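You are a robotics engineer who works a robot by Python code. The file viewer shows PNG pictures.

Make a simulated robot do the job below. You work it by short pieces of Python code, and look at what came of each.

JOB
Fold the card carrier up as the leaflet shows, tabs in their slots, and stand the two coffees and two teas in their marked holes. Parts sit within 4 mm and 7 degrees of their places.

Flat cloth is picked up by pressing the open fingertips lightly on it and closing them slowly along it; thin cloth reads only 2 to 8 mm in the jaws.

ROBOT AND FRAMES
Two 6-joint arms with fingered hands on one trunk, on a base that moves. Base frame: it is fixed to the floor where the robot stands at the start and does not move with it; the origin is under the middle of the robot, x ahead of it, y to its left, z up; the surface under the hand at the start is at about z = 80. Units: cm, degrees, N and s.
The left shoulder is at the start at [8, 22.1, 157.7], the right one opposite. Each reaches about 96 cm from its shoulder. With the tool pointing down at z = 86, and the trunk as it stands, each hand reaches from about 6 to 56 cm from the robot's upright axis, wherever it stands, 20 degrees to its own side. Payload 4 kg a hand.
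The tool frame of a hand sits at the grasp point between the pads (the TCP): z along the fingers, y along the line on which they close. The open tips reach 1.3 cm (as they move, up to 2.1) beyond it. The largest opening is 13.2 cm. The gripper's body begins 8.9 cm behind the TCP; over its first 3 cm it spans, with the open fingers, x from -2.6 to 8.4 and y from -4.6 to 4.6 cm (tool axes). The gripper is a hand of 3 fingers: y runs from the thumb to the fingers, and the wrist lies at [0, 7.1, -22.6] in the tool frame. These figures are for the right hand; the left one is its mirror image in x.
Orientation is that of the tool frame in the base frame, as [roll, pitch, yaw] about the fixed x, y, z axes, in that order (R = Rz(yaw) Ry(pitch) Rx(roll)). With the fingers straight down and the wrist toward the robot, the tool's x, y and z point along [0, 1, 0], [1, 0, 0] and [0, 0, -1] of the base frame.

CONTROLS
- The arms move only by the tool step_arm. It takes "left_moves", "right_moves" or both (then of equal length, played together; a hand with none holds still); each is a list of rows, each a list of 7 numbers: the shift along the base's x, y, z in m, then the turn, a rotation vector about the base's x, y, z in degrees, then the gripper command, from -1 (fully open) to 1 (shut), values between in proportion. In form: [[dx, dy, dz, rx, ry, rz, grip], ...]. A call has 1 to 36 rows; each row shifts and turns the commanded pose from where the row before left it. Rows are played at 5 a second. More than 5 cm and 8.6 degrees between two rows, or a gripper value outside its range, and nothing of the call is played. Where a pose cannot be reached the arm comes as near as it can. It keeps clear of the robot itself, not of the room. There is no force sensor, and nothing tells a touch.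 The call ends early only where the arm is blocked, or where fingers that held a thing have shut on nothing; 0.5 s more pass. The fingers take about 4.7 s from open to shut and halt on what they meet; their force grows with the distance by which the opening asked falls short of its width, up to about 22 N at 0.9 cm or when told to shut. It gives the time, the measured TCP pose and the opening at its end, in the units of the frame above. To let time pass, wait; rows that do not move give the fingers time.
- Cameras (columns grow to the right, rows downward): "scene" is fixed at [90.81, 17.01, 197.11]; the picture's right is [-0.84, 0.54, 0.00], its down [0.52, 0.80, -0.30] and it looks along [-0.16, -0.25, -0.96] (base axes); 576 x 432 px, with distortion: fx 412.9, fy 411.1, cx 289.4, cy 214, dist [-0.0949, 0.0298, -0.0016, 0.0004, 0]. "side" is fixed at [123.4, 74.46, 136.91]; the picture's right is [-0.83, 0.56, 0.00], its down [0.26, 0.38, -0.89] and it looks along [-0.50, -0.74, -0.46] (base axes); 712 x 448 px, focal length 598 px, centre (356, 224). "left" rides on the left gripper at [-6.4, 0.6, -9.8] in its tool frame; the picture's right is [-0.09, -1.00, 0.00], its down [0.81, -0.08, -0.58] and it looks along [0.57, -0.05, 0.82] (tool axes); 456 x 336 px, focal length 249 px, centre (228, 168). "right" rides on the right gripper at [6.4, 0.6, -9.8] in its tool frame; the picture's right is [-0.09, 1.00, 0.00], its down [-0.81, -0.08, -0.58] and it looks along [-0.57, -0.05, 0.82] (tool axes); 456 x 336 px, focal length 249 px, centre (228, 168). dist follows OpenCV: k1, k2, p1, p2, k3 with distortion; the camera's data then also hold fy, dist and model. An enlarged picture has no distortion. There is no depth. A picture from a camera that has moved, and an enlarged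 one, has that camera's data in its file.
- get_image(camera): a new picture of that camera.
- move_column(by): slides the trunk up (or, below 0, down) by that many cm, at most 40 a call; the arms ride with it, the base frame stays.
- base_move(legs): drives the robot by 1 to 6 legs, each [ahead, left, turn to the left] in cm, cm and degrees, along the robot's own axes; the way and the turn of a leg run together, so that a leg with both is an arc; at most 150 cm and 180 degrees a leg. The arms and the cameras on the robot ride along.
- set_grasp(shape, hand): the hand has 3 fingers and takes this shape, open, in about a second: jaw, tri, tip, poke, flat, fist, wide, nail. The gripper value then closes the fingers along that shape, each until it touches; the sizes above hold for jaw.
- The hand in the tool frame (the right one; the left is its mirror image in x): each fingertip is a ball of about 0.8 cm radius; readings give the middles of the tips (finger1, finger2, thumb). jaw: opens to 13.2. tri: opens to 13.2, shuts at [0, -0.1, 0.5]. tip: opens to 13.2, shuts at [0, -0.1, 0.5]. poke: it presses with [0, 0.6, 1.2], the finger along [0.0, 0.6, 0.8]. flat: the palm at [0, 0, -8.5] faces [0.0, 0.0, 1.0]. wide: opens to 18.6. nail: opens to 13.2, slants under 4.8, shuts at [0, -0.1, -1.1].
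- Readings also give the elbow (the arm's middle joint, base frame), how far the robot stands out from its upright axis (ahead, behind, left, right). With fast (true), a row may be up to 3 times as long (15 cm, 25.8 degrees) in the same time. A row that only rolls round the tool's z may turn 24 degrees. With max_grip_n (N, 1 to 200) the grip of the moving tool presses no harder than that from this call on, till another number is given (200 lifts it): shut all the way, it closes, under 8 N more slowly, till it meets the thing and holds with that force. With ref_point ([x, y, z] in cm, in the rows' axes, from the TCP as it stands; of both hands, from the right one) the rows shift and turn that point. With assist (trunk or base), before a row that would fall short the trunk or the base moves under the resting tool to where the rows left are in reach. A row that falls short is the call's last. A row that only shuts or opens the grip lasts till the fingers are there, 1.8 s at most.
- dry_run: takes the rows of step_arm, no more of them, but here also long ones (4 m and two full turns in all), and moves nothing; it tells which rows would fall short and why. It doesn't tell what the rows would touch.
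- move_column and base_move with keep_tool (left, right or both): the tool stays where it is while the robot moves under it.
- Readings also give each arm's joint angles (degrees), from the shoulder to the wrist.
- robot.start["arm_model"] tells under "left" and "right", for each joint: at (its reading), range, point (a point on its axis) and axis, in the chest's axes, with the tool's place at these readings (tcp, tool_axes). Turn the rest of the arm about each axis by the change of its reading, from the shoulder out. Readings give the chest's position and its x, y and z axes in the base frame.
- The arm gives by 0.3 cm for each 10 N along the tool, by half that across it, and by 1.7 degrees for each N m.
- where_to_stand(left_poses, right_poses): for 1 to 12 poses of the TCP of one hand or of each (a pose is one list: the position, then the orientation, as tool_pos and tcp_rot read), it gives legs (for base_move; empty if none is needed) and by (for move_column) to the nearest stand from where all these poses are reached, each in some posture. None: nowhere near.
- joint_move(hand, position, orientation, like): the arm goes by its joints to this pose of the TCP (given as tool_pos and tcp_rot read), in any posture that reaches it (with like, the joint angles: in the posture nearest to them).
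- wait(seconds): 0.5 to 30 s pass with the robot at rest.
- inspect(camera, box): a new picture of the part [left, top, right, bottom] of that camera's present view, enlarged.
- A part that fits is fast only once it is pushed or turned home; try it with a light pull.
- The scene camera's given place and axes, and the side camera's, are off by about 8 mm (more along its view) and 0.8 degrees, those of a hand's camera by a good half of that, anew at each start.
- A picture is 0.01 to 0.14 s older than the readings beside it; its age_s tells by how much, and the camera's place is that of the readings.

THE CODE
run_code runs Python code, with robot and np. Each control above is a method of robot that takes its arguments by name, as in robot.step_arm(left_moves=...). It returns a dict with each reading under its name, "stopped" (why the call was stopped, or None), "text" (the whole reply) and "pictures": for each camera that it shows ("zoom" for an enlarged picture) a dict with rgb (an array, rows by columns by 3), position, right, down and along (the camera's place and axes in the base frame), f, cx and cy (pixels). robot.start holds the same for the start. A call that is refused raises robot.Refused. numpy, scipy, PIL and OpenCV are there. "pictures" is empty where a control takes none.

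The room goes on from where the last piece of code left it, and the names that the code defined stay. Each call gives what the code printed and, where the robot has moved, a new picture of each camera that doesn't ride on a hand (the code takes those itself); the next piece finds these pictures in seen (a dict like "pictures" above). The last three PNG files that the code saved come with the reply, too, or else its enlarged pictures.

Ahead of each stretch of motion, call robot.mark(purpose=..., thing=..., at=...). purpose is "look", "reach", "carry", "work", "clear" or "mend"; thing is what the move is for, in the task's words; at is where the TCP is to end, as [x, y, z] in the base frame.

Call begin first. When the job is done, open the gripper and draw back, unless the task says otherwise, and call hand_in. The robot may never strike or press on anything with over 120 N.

Request:
begin()

```text
The code runs in /workdir/runs/start0.
clock: 0.0
left_tool_pos: [62.54, 27.05, 98.63]
left_tcp_rot: [-179.9, 0.0, 89.9]
left_gripper_width: 13.19
left_shape: jaw
left_fingertips: [[-1.19, 7.38, 0.46], [1.2, 7.39, 0.49], [0.06, -7.51, 0.36]]
left_joint angles: [4.7, 45.5, 0.0, 29.1, -3.3, -114.3, -4.9]
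left_elbow: [37.45, 24.72, 134.0]
right_tool_pos: [63.19, -25.71, 99.6]
right_tcp_rot: [-179.9, 0.0, 90.1]
right_gripper_width: 13.19
right_shape: jaw
right_fingertips: [[1.2, 7.46, 0.47], [-1.19, 7.38, 0.48], [0.02, -7.55, 0.37]]
right_joint angles: [3.3, 45.8, 0.0, 30.5, -2.4, -116.1, -3.6]
right_elbow: [37.74, -23.77, 134.1]
trunk travel left (down, up): [-83.0, 1.0]
robot x, y, heading: [0.2, -0.25, -0.1]
stands out: [75.9, 29.0, 31.3, 29.8]
chest position: [0.59, 0.08, 157.67]
chest axes: [[1.0, 0.0, -0.0038], [0.0, 1.0, 0.0], [0.0038, 0.0, 1.0]]
at 0 s; pictures: scene, side
```

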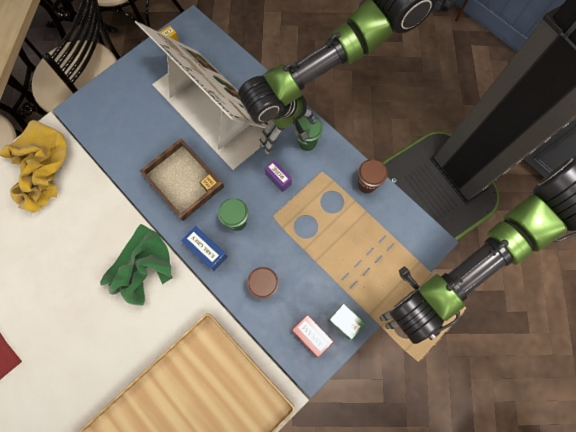

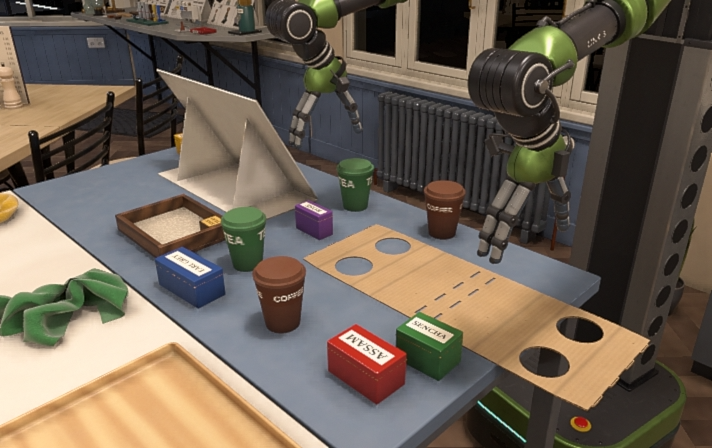

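```python
from PIL import Image
import cv2
def save(p,name,scale=1):
    im=Image.fromarray(p['rgb'])
    if scale!=1: im=im.resize((int(im.width*scale),int(im.height*scale)),Image.LANCZOS)
    im.save(name)
r=robot.get_image(camera='right'); print(r['text']); R0=r['pictures']['right']; save(R0,'r0.png',2)
r=robot.get_image(camera='left'); L0=r['pictures']['left']; save(L0,'l0.png',2)
r=robot.inspect(camera='scene',box=[260,150,480,370]); z=r['pictures']['zoom']; save(z,'z0.png'); print({k:v for k,v in z.items() if k!='rgb'}, z['rgb'].shape)
print(robot.start.keys())
print(robot.start['arm_model'])
```

```text
taken
{'position': array([ 90.81,  17.01, 197.11]), 'right': array([-0.8411,  0.5409,  0.    ]), 'down': array([ 0.5167,  0.8034, -0.2959]), 'along': array([-0.1601, -0.2489, -0.9552]), 'f': 789.0, 'cx': 128.1, 'cy': 125.1, 'age_s': 0.091} (435, 576, 3)
dict_keys(['stopped', 'text', 'clock', 'left_tool_pos', 'left_tcp_rot', 'left_gripper_width', 'left_shape', 'left_fingertips', 'left_joint angles', 'left_elbow', 'right_tool_pos', 'right_tcp_rot', 'right_gripper_width', 'right_shape', 'right_fingertips', 'right_joint angles', 'right_elbow', 'trunk travel left (down, up)', 'robot x, y, heading', 'stands out', 'chest position', 'chest axes', 'pictures', 'arm_model'])
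{'left': {'at': [4.66, 45.48, 0.0, 29.08, -3.28, -114.29, -4.93], 'range': [[-107.0, 107.0], [-66.0, 124.0], [0.0, 0.0], [2.0, 147.0], [-164.0, 164.0], [-115.0, 115.0], [-172.0, 172.0]], 'point': [[7.36, 22.08, 10.4], [7.4, 22.08, 0.04], [15.42, 22.73, -7.81], [36.79, 24.47, -23.43], [46.32, 25.24, -29.97], [68.69, 27.07, -36.07], [64.22, 27.07, -41.46]], 'axis': [[-0.0038, 0.0, 1.0], [0.0813, -0.9967, 0.0003], [0.0, 0.0, 0.0], [0.0813, -0.9967, 0.0003], [-0.9617, -0.0784, 0.2625], [0.0662, -0.9963, -0.0549], [0.638, 0.0, 0.77]], 'slides': [False, False, False, False, False, False, False], 'tcp': [61.76, 27.07, -58.68], 'tool_axes': [[-0.0001, 1.0, 0.0001], [1.0, 0.0001, 0.0062], [0.0062, 0.0001, -1.0]]}, 'right': {'at': [3.35, 45.79, 0.0, 30.51, -2.38, -116.1, -3.62], 'range': [[-107.0, 107.0], [-66.0, 124.0], [0.0, 0.0], [2.0, 147.0], [-164.0, 164.0], [-115.0, 115.0], [-172.0, 172.0]], 'point': [[7.36, -22.09, 10.4], [7.4, -22.09, 0.04], [15.48, -22.56, -7.77], [36.96, -23.81, -23.27], [46.7, -24.38, -29.51], [69.28, -25.7, -34.93], [64.81, -25.7, -40.32]], 'axis': [[0.0038, 0.0, -1.0], [-0.0584, -0.9983, -0.0003], [0.0, 0.0, 0.0], [-0.0584, -0.9983, -0.0003], [0.9708, -0.0567, -0.233], [-0.0487, -0.998, 0.0402], [-0.638, 0.0001, -0.77]], 'slides': [False, False, False, False, False, False, False], 'tcp': [62.35, -25.7, -57.54], 'tool_axes': [[0.0, 1.0, 0.0001], [1.0, 0.0, 0.0062], [0.0062, 0.0001, -1.0]]}}
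at 0 s; pictures: r0.png, l0.png, z0.png
```

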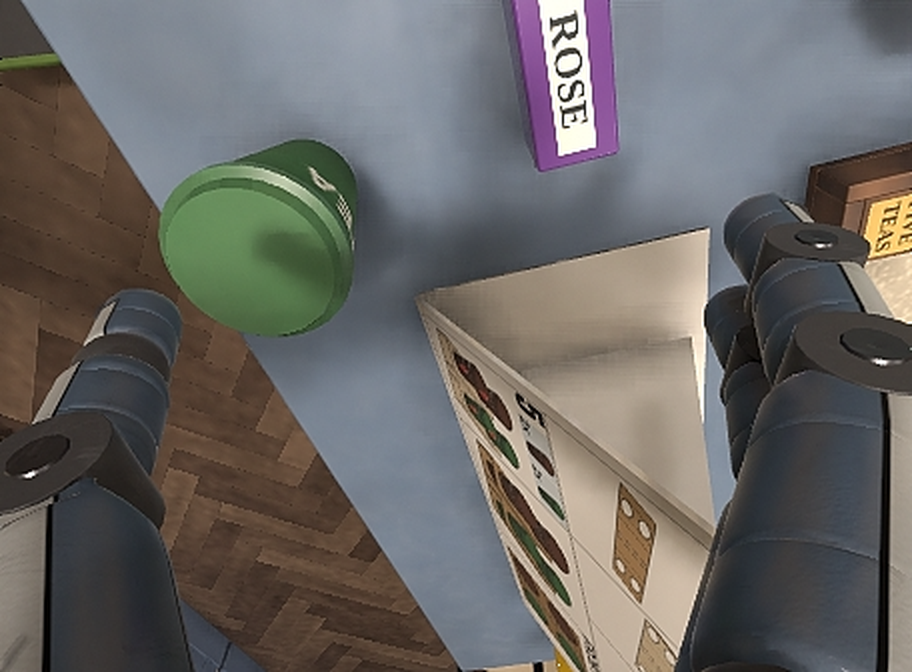

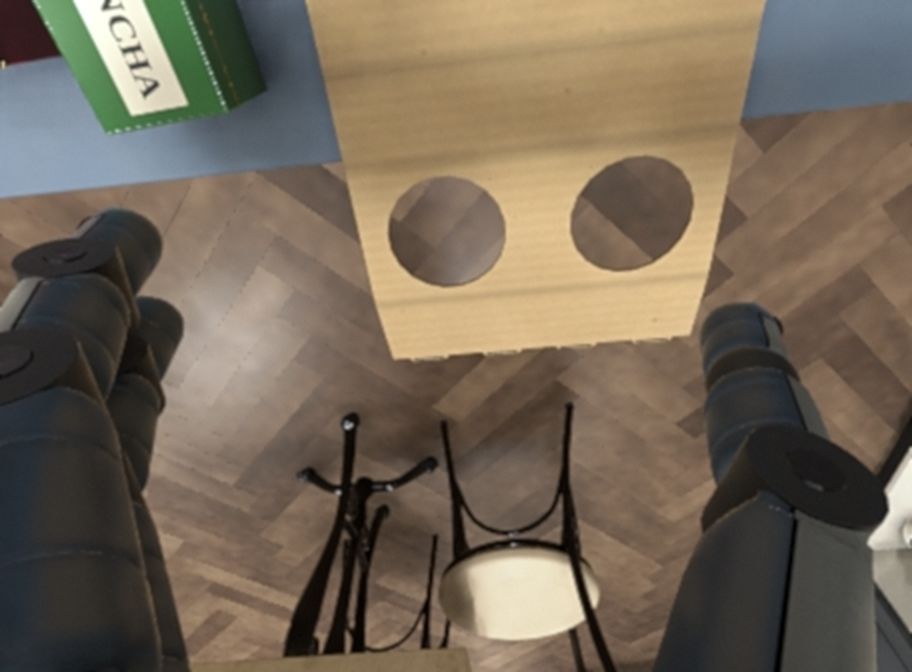

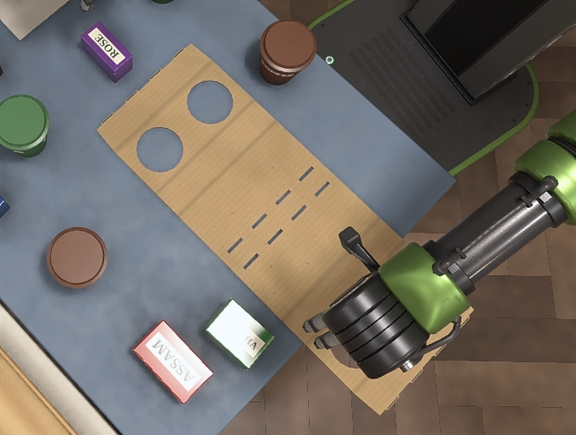

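```python
def zoom(cam,box,name=None,scale=1):
    z=robot.inspect(camera=cam,box=box)['pictures']['zoom']
    if name: save(z,name,scale)
    return z
z1=zoom('scene',[130,10,290,140],'z1.png',2)
z2=zoom('right',[190,130,380,336],'z2.png',2)
z3=zoom('side',[290,200,670,420],'z3.png',2)
print(z1['rgb'].shape,z2['rgb'].shape,z3['rgb'].shape)
```

```text
(435, 576, 3) (336, 456, 3) (448, 712, 3)
at 0 s; pictures: z1.png, z2.png, z3.png
```

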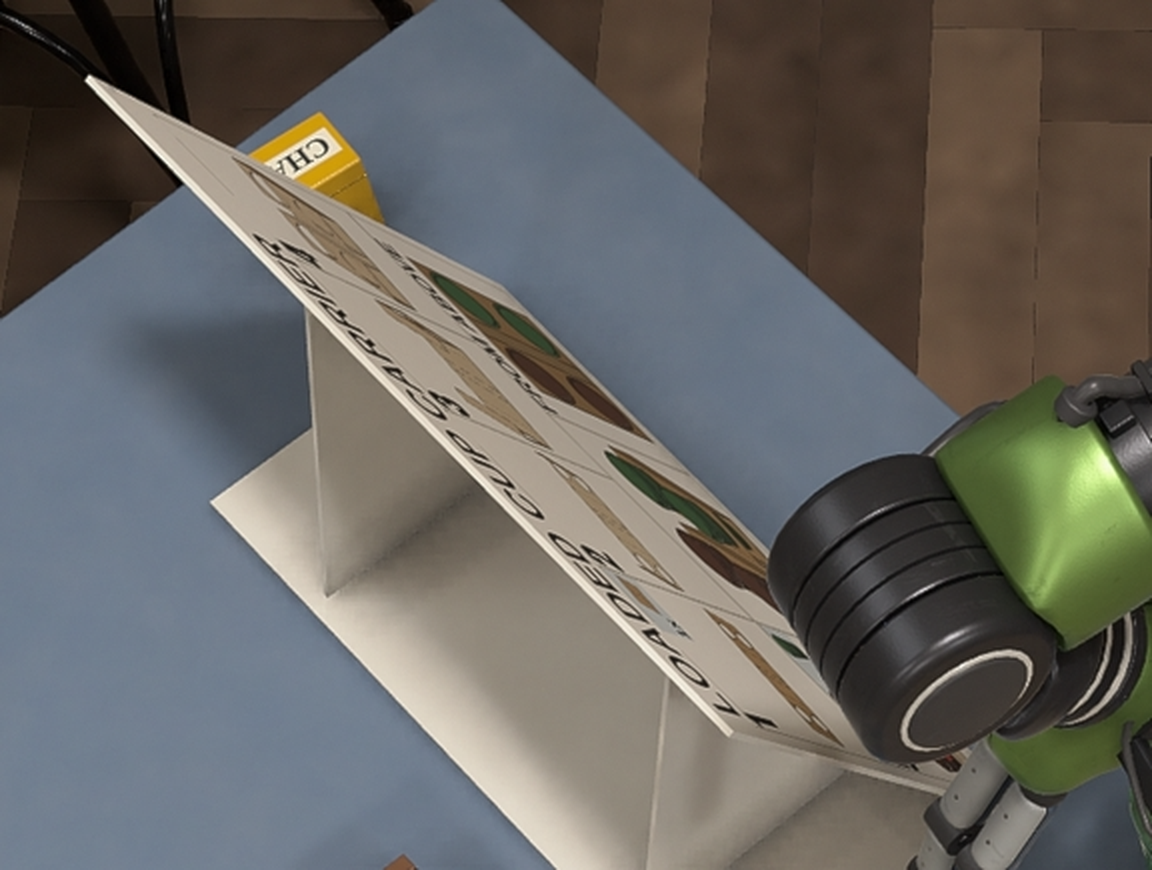

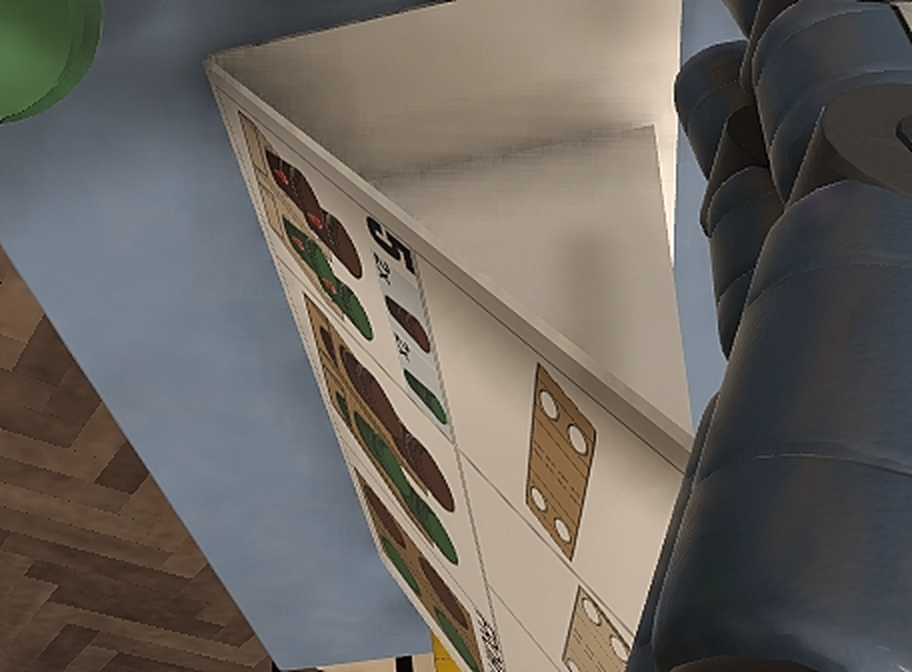

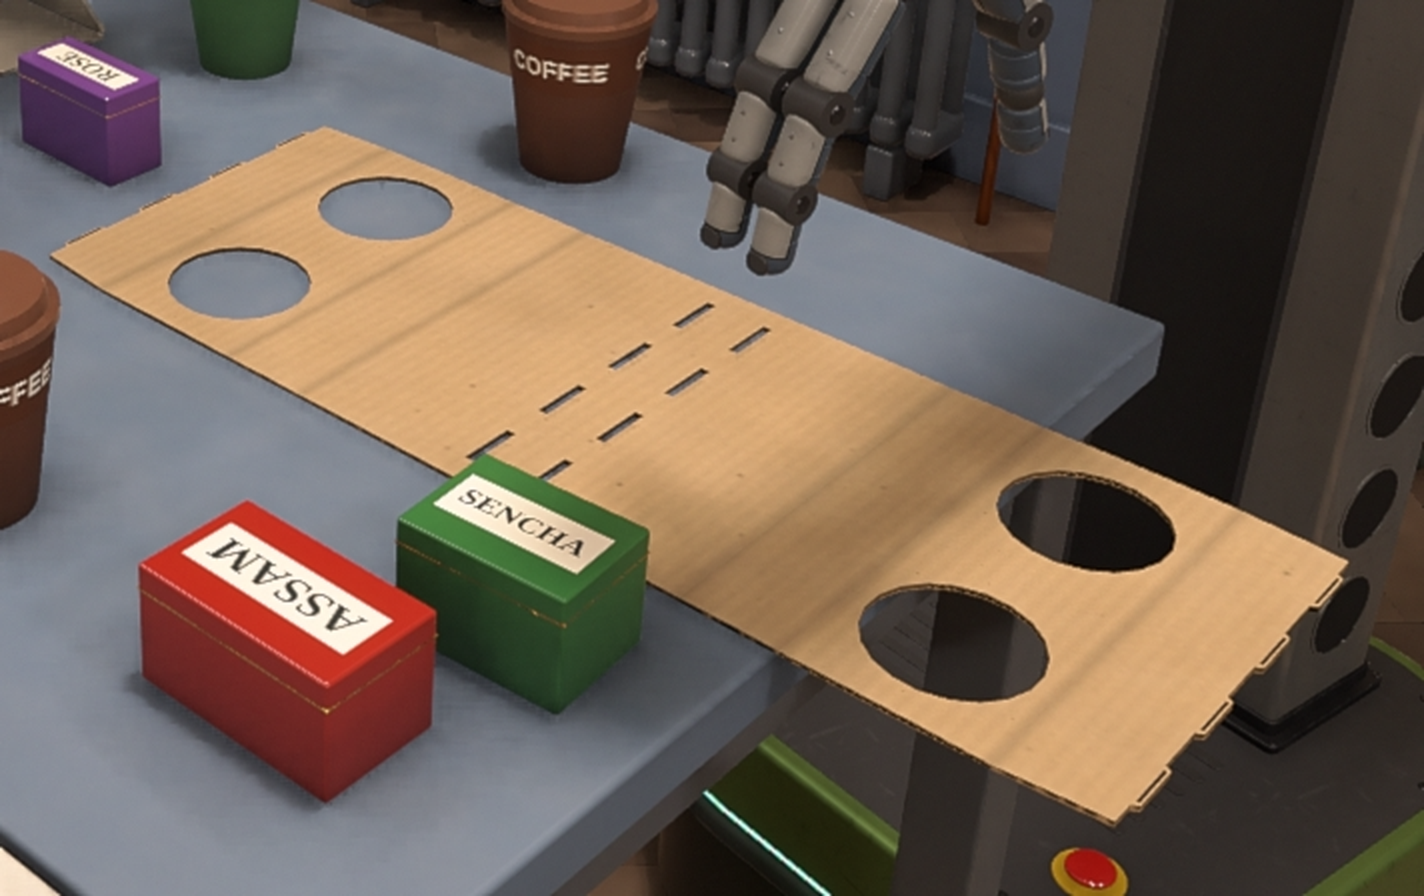

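```python
S0=robot.start['pictures']['scene']; D0=robot.start['pictures']['side']
print({k:v for k,v in S0.items() if k!='rgb'}); print({k:v for k,v in D0.items() if k!='rgb'})
def ray(p,u,v):
    f=p['f']; fy=p.get('fy',f)
    if 'dist' in p:
        K=np.array([[f,0,p['cx']],[0,fy,p['cy']],[0,0,1.]])
        x,y=cv2.undistortPoints(np.array([[[u,v]]],float),K,np.array(p['dist'],float))[0,0]
    else:
        x=(u-p['cx'])/f; y=(v-p['cy'])/fy
    d=x*np.array(p['right'])+y*np.array(p['down'])+np.array(p['along'])
    return np.array(p['position'],float), d/np.linalg.norm(d)
def onz(p,u,v,z=80):
    o,d=ray(p,u,v); return o+d*(z-o[2])/d[2]
def proj(p,X):
    X=np.atleast_2d(X)-np.array(p['position'])
    x=X@np.array(p['right']); y=X@np.array(p['down']); z=X@np.array(p['along'])
    x=x/z;y=y/z
    if 'dist' in p:
        k1,k2,p1,p2,k3=p['dist']; r2=x*x+y*y; k=1+k1*r2+k2*r2*r2+k3*r2**3
        x,y=x*k+2*p1*x*y+p2*(r2+2*x*x), y*k+p1*(r2+2*y*y)+2*p2*x*y
    return np.stack([p['f']*x+p['cx'],p.get('fy',p['f'])*y+p['cy']],-1)
def tri(*obs):
    A=np.zeros((3,3));b=np.zeros(3)
    rs=[ray(*o) for o in obs]
    for o,d in rs:
        M=np.eye(3)-np.outer(d,d); A+=M;b+=M@o
    X=np.linalg.solve(A,b)
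    return X,[round(float(np.linalg.norm(np.cross(X-o,d))),2) for o,d in rs]
np.set_printoptions(precision=2,suppress=True,linewidth=160)
z0=z
# card corners
for a,b in [((191,43),(324,127)),((96.5,130),(51,257)),((382,415),(1116,822)),((470,307),(1346,566))]:
    print(tri((z0,*a),(z3,b[0]/2,b[1]/2)), onz(z0,*a), onz(z3,b[0]/2,b[1]/2))
z4=zoom('side',[140,50,340,220],'z4.png',2)
```

```text
{'position': array([ 90.81,  17.01, 197.11]), 'right': array([-0.8411,  0.5409,  0.    ]), 'down': array([ 0.5167,  0.8034, -0.2959]), 'along': array([-0.1601, -0.2489, -0.9552]), 'f': 412.9, 'cx': 289.4, 'cy': 214.0, 'fy': 411.1, 'dist': array([-0.0949,  0.0298, -0.0016,  0.0004,  0.    ]), 'model': 'radial', 'age_s': 0.091}
{'position': array([123.4 ,  74.46, 136.91]), 'right': array([-0.8281,  0.5606,  0.    ]), 'down': array([ 0.2574,  0.3802, -0.8884]), 'along': array([-0.498 , -0.7356, -0.4592]), 'f': 598.3, 'cx': 356.0, 'cy': 224.0, 'age_s': 0.12}
(array([ 53.73, -20.81,  75.84]), [0.26, 0.26]) [ 55.22 -19.65  80.  ] [ 58.26 -14.21  80.  ]
(array([ 74.92, -16.38,  76.13]), [0.36, 0.36]) [ 75.73 -15.49  80.  ] [ 77.71 -10.42  80.  ]
(array([63.58, 41.92, 77.28]), [0.13, 0.13]) [64.29 41.27 80.  ] [66.19 43.47 80.  ]
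(array([42.73, 37.48, 76.63]), [0.47, 0.47]) [44.41 36.54 80.  ] [46.76 39.77 80.  ]
at 0 s; pictures: z4.png
```

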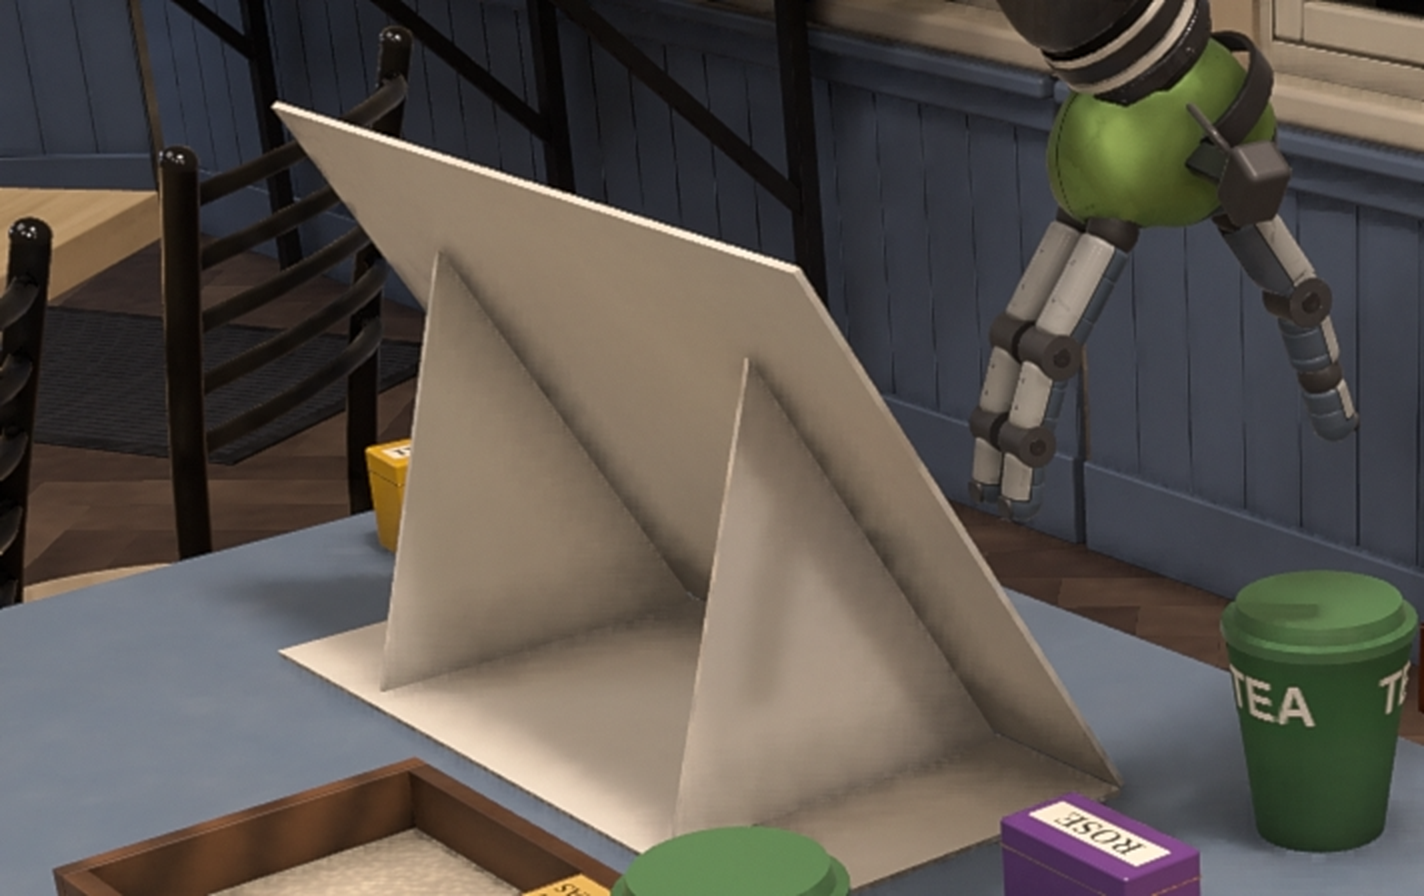

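```python
def rect(zs,P0,ex,ey,W,H,res):
    xs=np.arange(0,W,res); ys=np.arange(0,H,res)
    X=P0+xs[None,:,None]*ex+ys[:,None,None]*ey
    out=np.zeros(X.shape); wt=np.zeros(X.shape[:2])
    for p in zs:
        uv=proj(p,X.reshape(-1,3)).reshape(X.shape[0],X.shape[1],2).astype(np.float32)
        h,w=p['rgb'].shape[:2]
        dep=(X-np.array(p['position']))@np.array(p['along'])
        m=(uv[...,0]>0)&(uv[...,0]<w-1)&(uv[...,1]>0)&(uv[...,1]<h-1)&(dep>0)
        im=cv2.remap(p['rgb'],uv[...,0],uv[...,1],cv2.INTER_CUBIC)
        out+=im*m[...,None]; wt+=m
    return (out/np.maximum(wt,1)[...,None]).astype(np.uint8)
TL=tri((z1,731/2,735/2),(z4,798/2,267/2)); TR=tri((z1,90/2,76/2),(z4,277/2,102/2))
print(TL,TR)
BL=tri((z2,207/2,58/2),(z4,1122/2,787/2)); print(BL)
zs=[]
for cx,cy in [(165,45),(190,60),(210,80),(235,100),(255,115),(200,70),(225,90)]:
    zs.append(zoom('scene',[cx-40,cy-30,cx+40,cy+30]))
print(zs[0]['f'])
TL=TL[0];TR=TR[0];BL=BL[0]
ex=(TR-TL);W=np.linalg.norm(ex);ex/=W
# use the scene ray for the lower corner
o,d=ray(z1,510/2,292/2); 
BR=o+d*((TR-o)@ex)/(d@ex); print(BR,W)
BR=o+d*(77-o[2])/d[2]; print(BR)
ey=BR-TR;H=np.linalg.norm(ey);ey/=H
Image.fromarray(rect(zs,TL,ex,ey,W,H,0.03)).save('leaf.png')
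```

```text
(array([ 73.18, -36.96, 103.11]), [0.46, 0.46]) (array([ 79.93, -81.51, 102.05]), [0.83, 0.83])
(array([ 58.53, -38.25,  76.58]), [0.35, 0.35])
2761.3
[ 64.94 -83.16  76.12] 45.07435407172819
[ 65.13 -82.43  77.  ]
at 0 s; pictures: leaf.png
```

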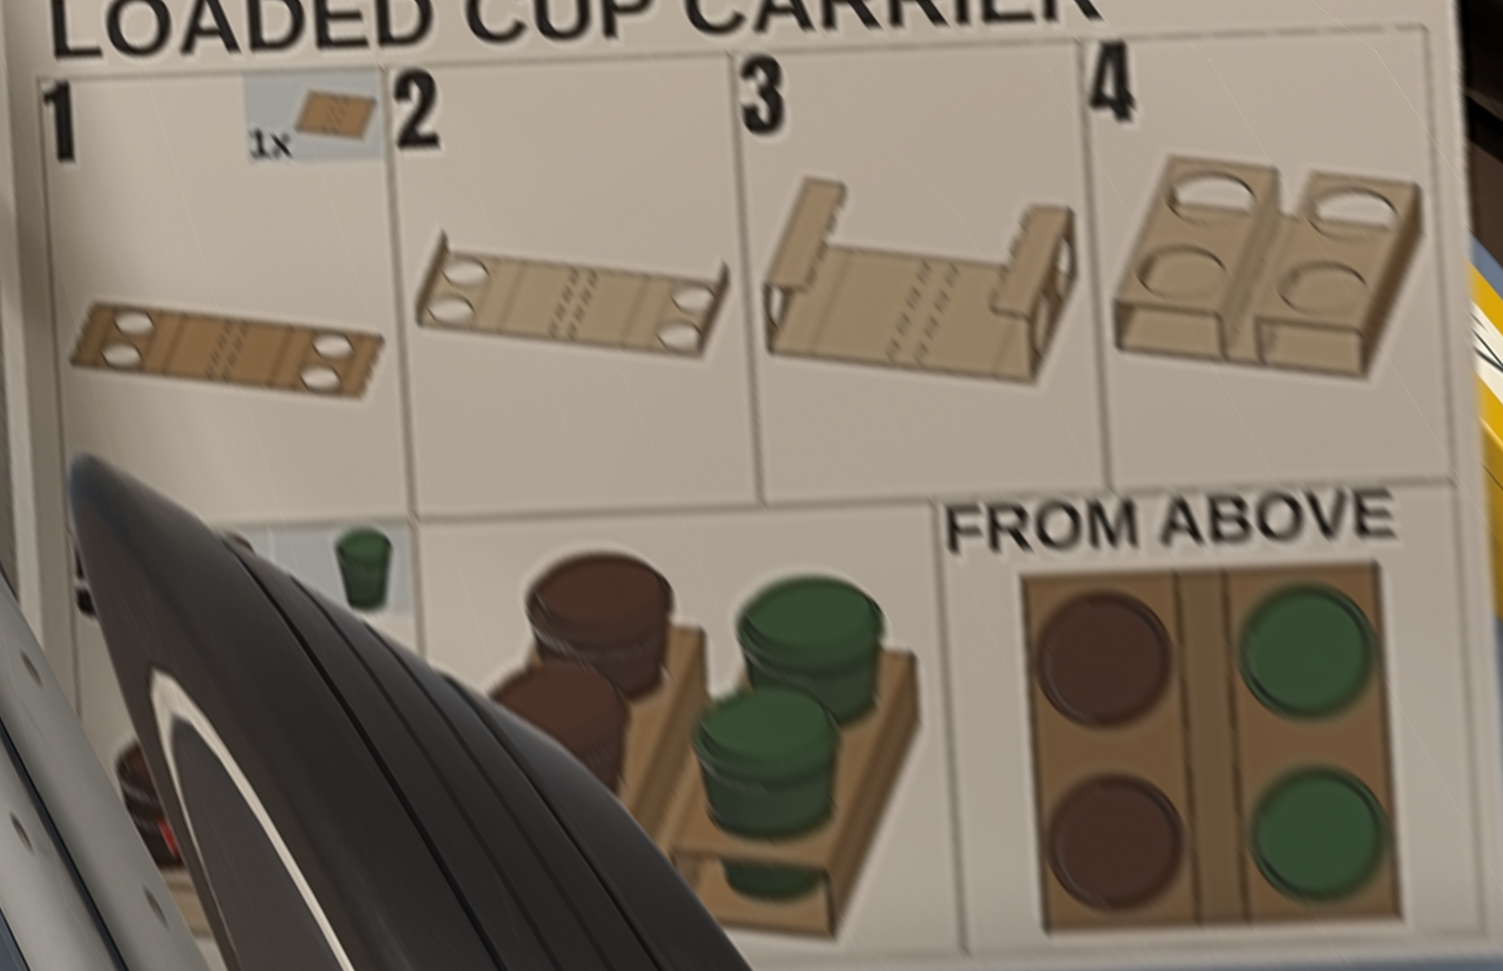

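```python
za=zoom('side',[560,320,680,415],'za.png',2)
zb=zoom('side',[470,180,590,270],'zb.png',2)
zc=zoom('side',[295,210,415,285],'zc.png',2)
```

```text
at 0 s; pictures: za.png, zb.png, zc.png
```

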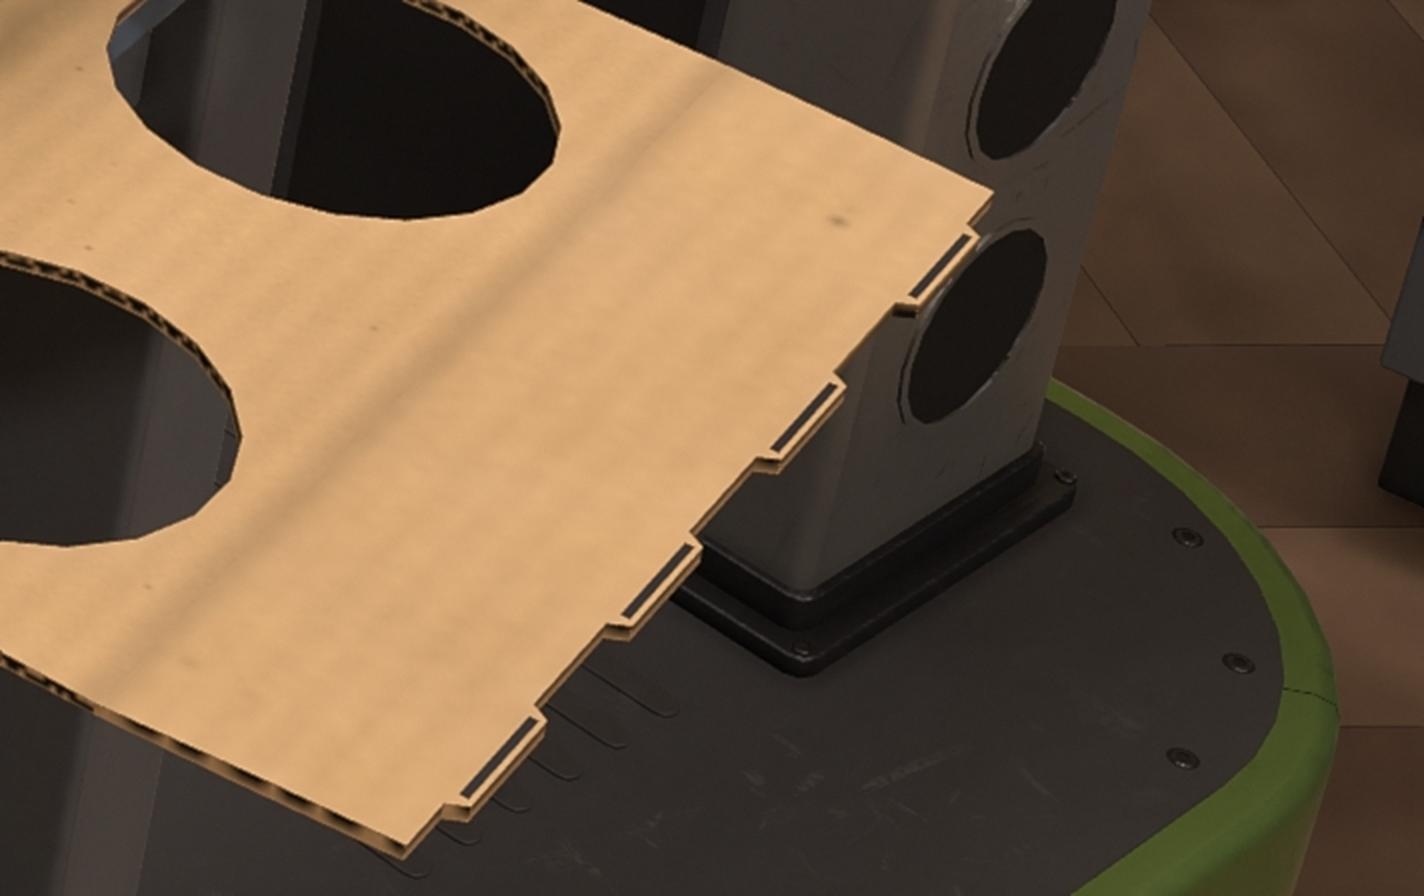

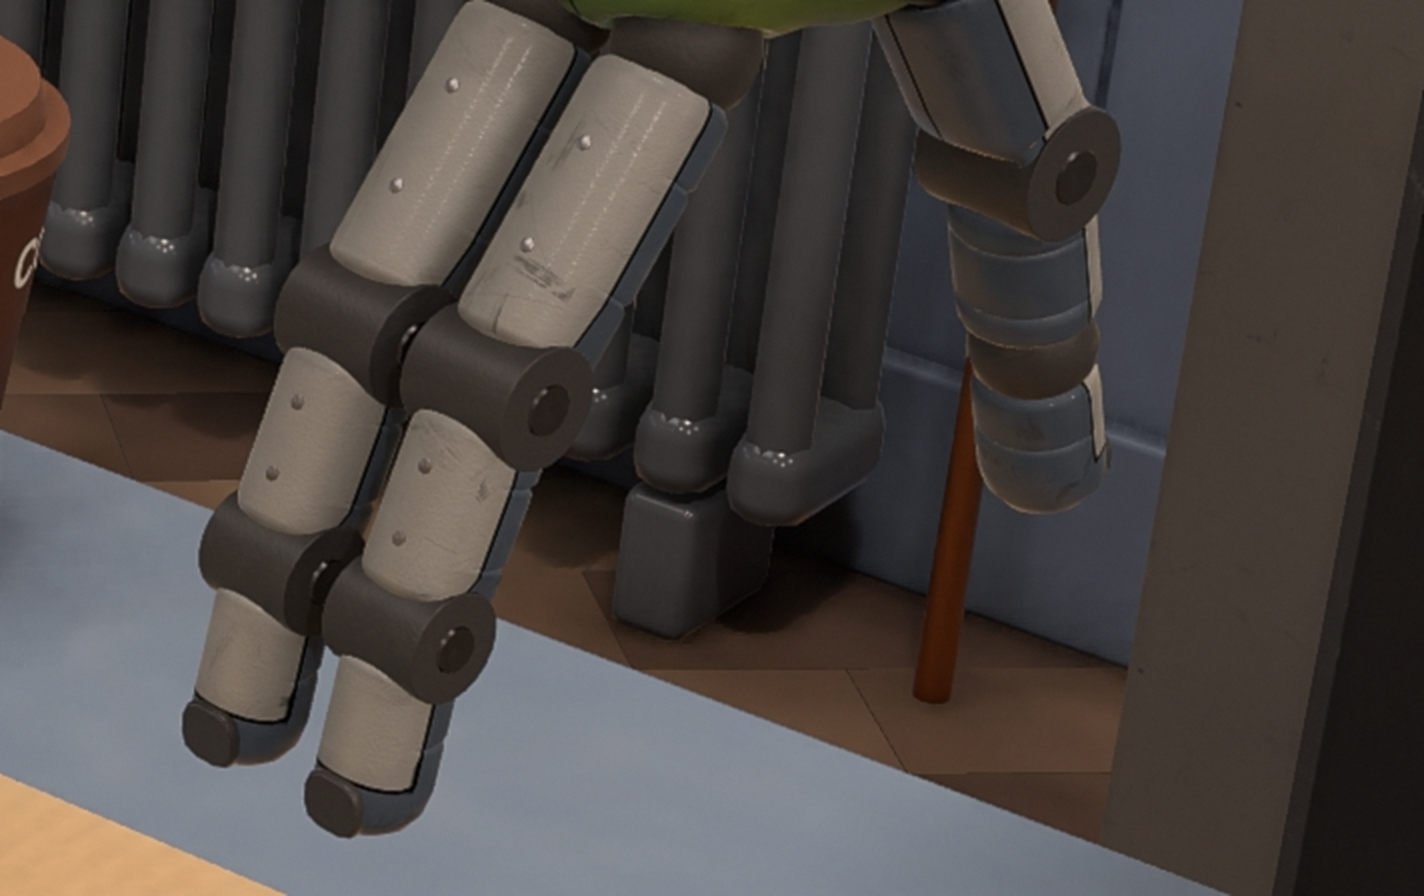

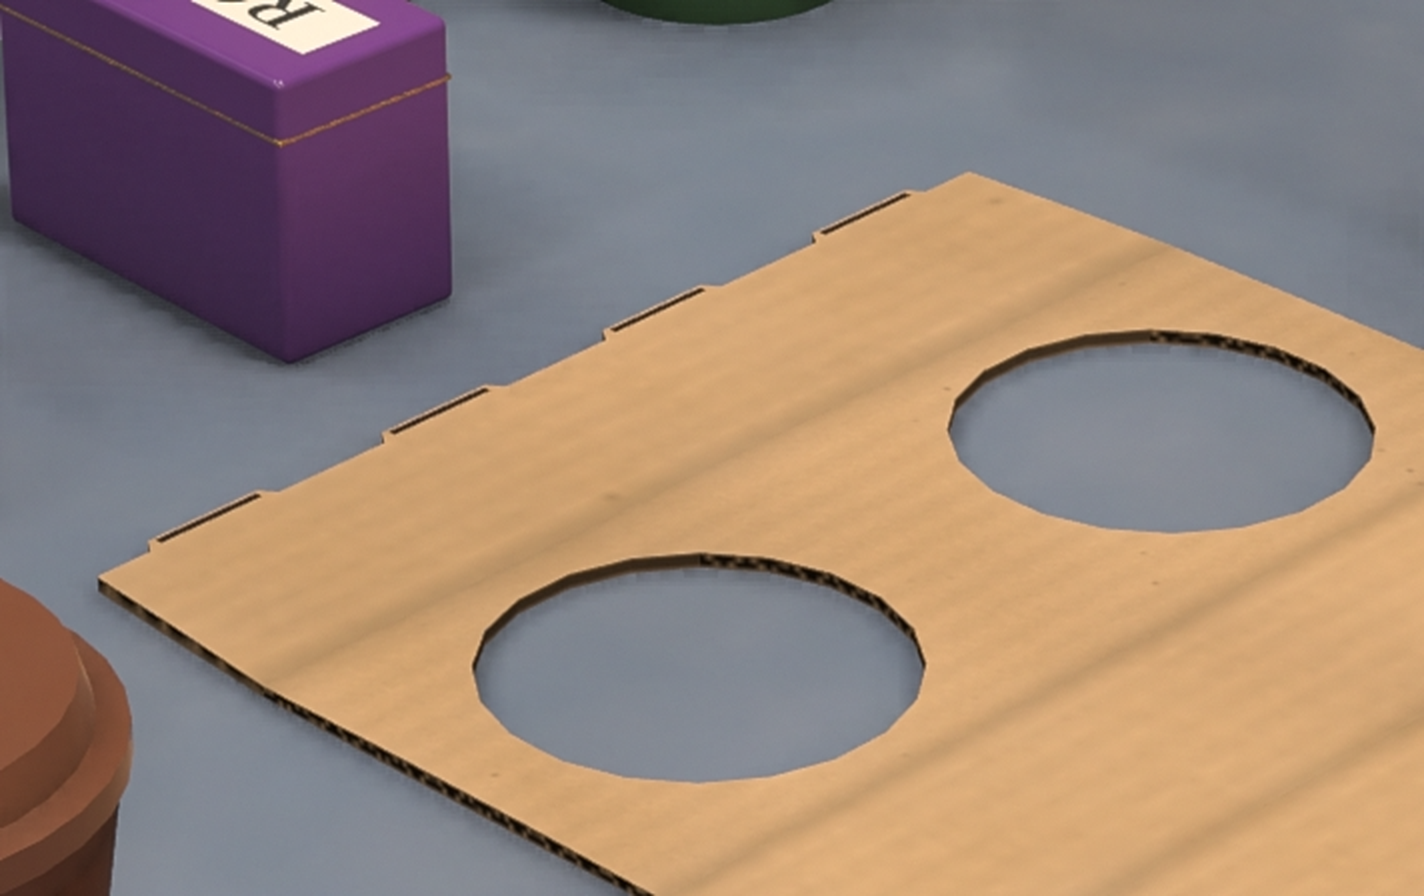

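```python
zd=zoom('scene',[255,155,351,227],'zd.png',2)
ze=zoom('scene',[375,292,471,364],'ze.png',2)
zf=zoom('scene',[320,225,416,297],'zf.png',2)
```

```text
at 0 s; pictures: zd.png, ze.png, zf.png
```

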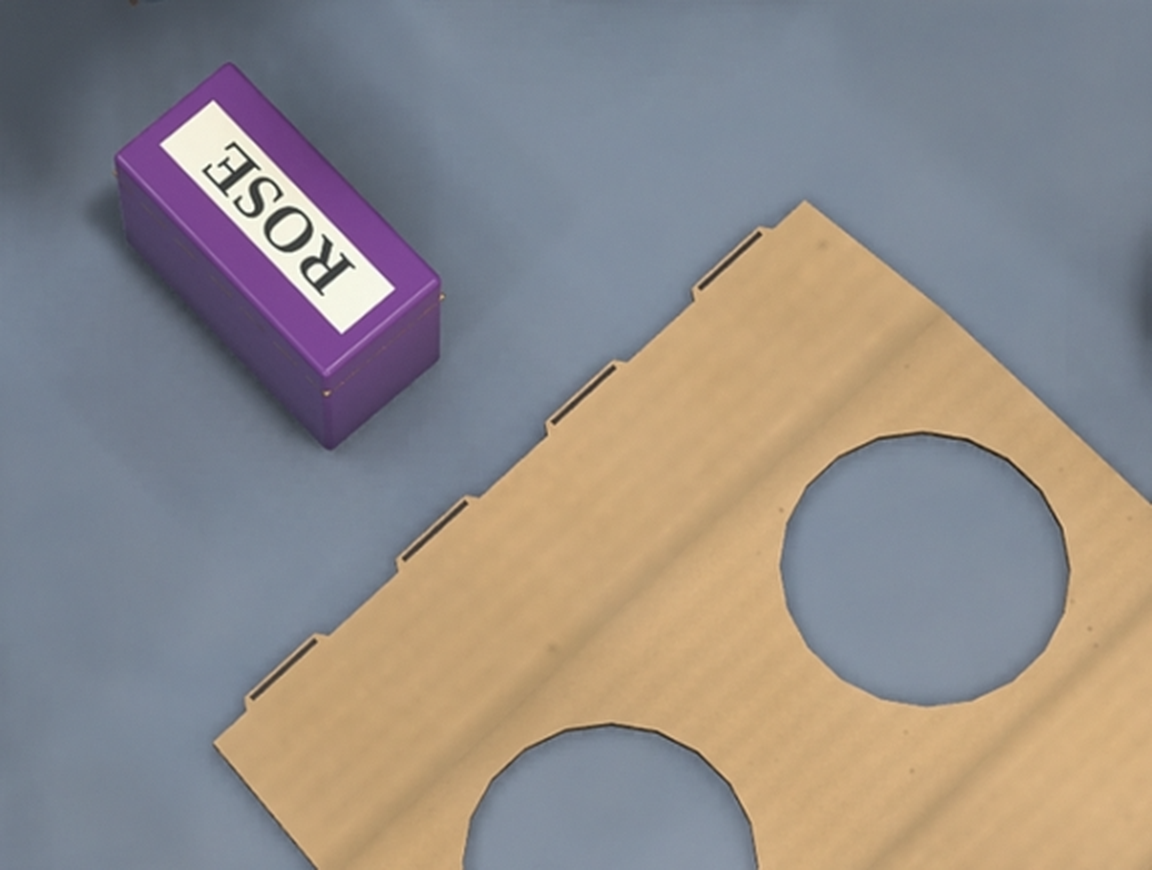

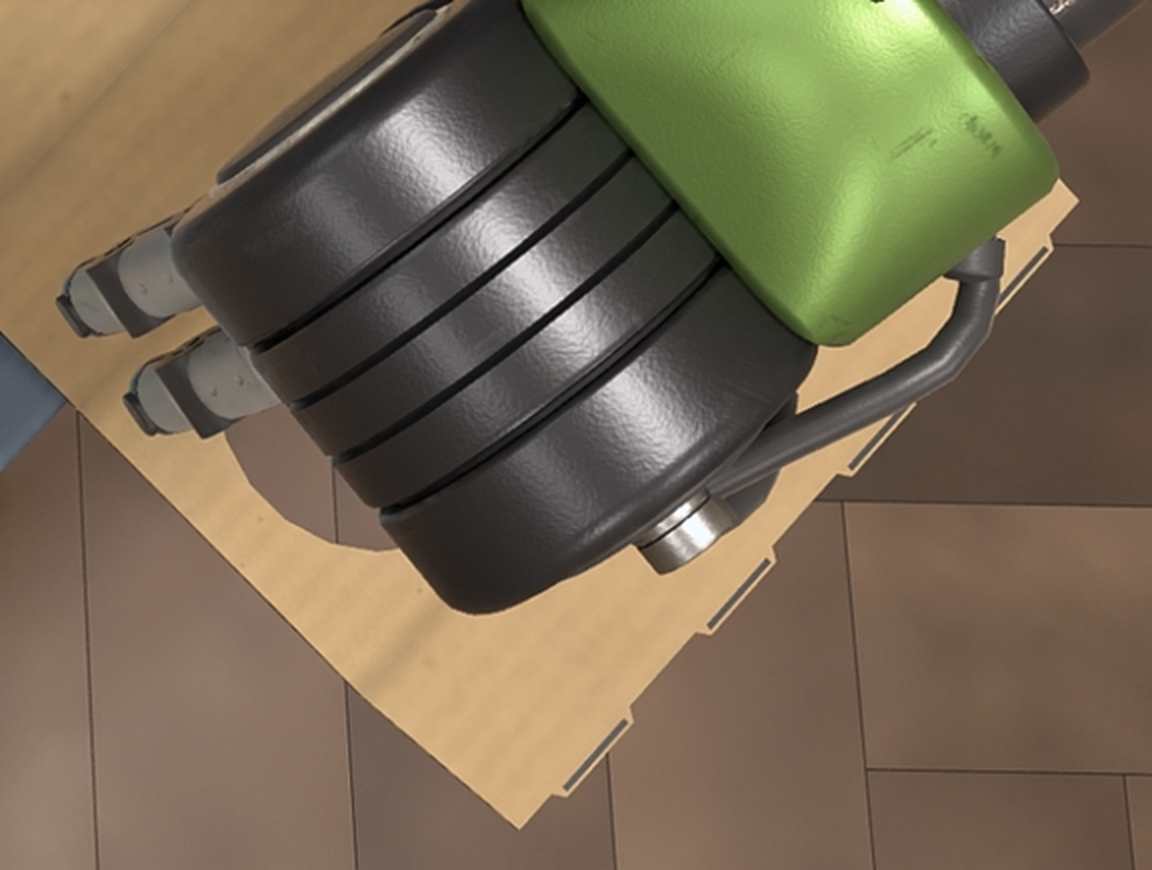

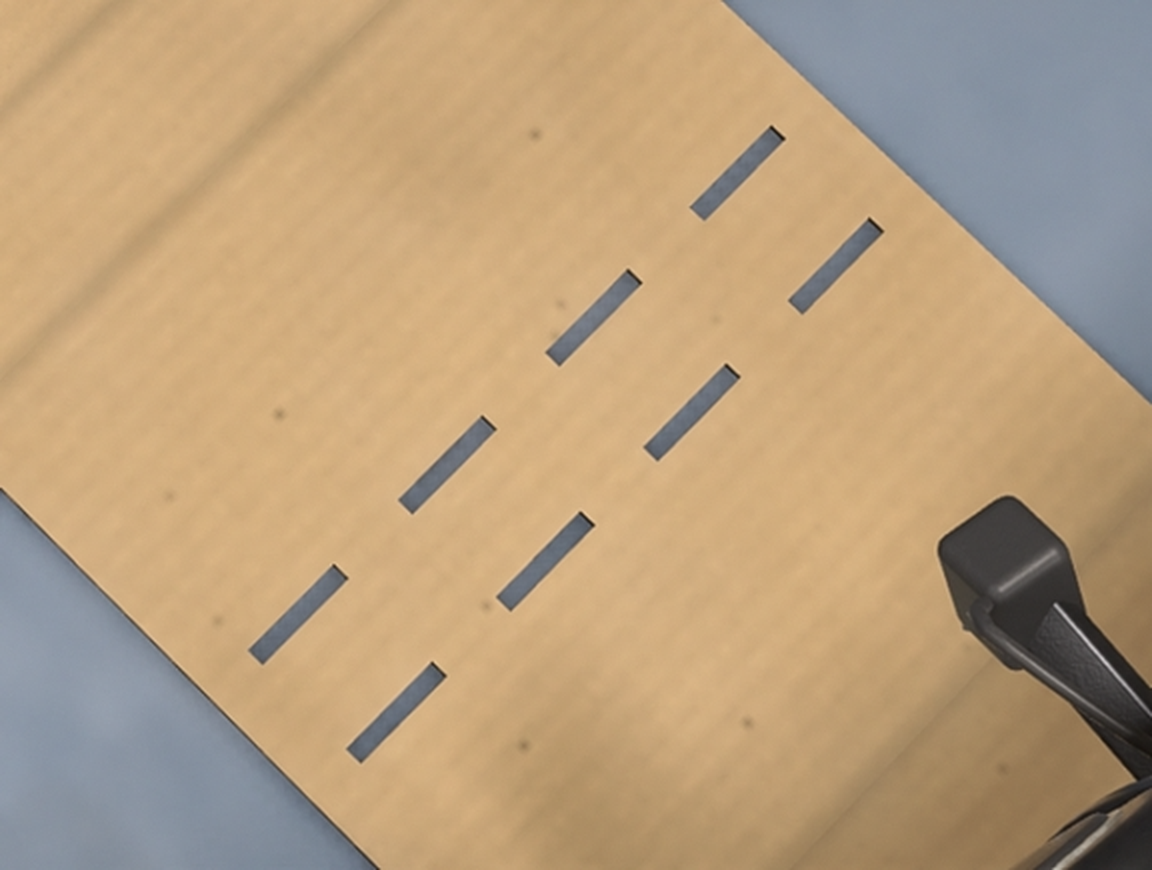

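```python
zg=zoom('left',[160,40,380,200],'zg.png',3)
zh=zoom('left',[0,0,200,148],'zh.png',3)
zi=zoom('side',[385,260,525,385],'zi.png',2)
```

```text
at 0 s; pictures: zg.png, zh.png, zi.png
```

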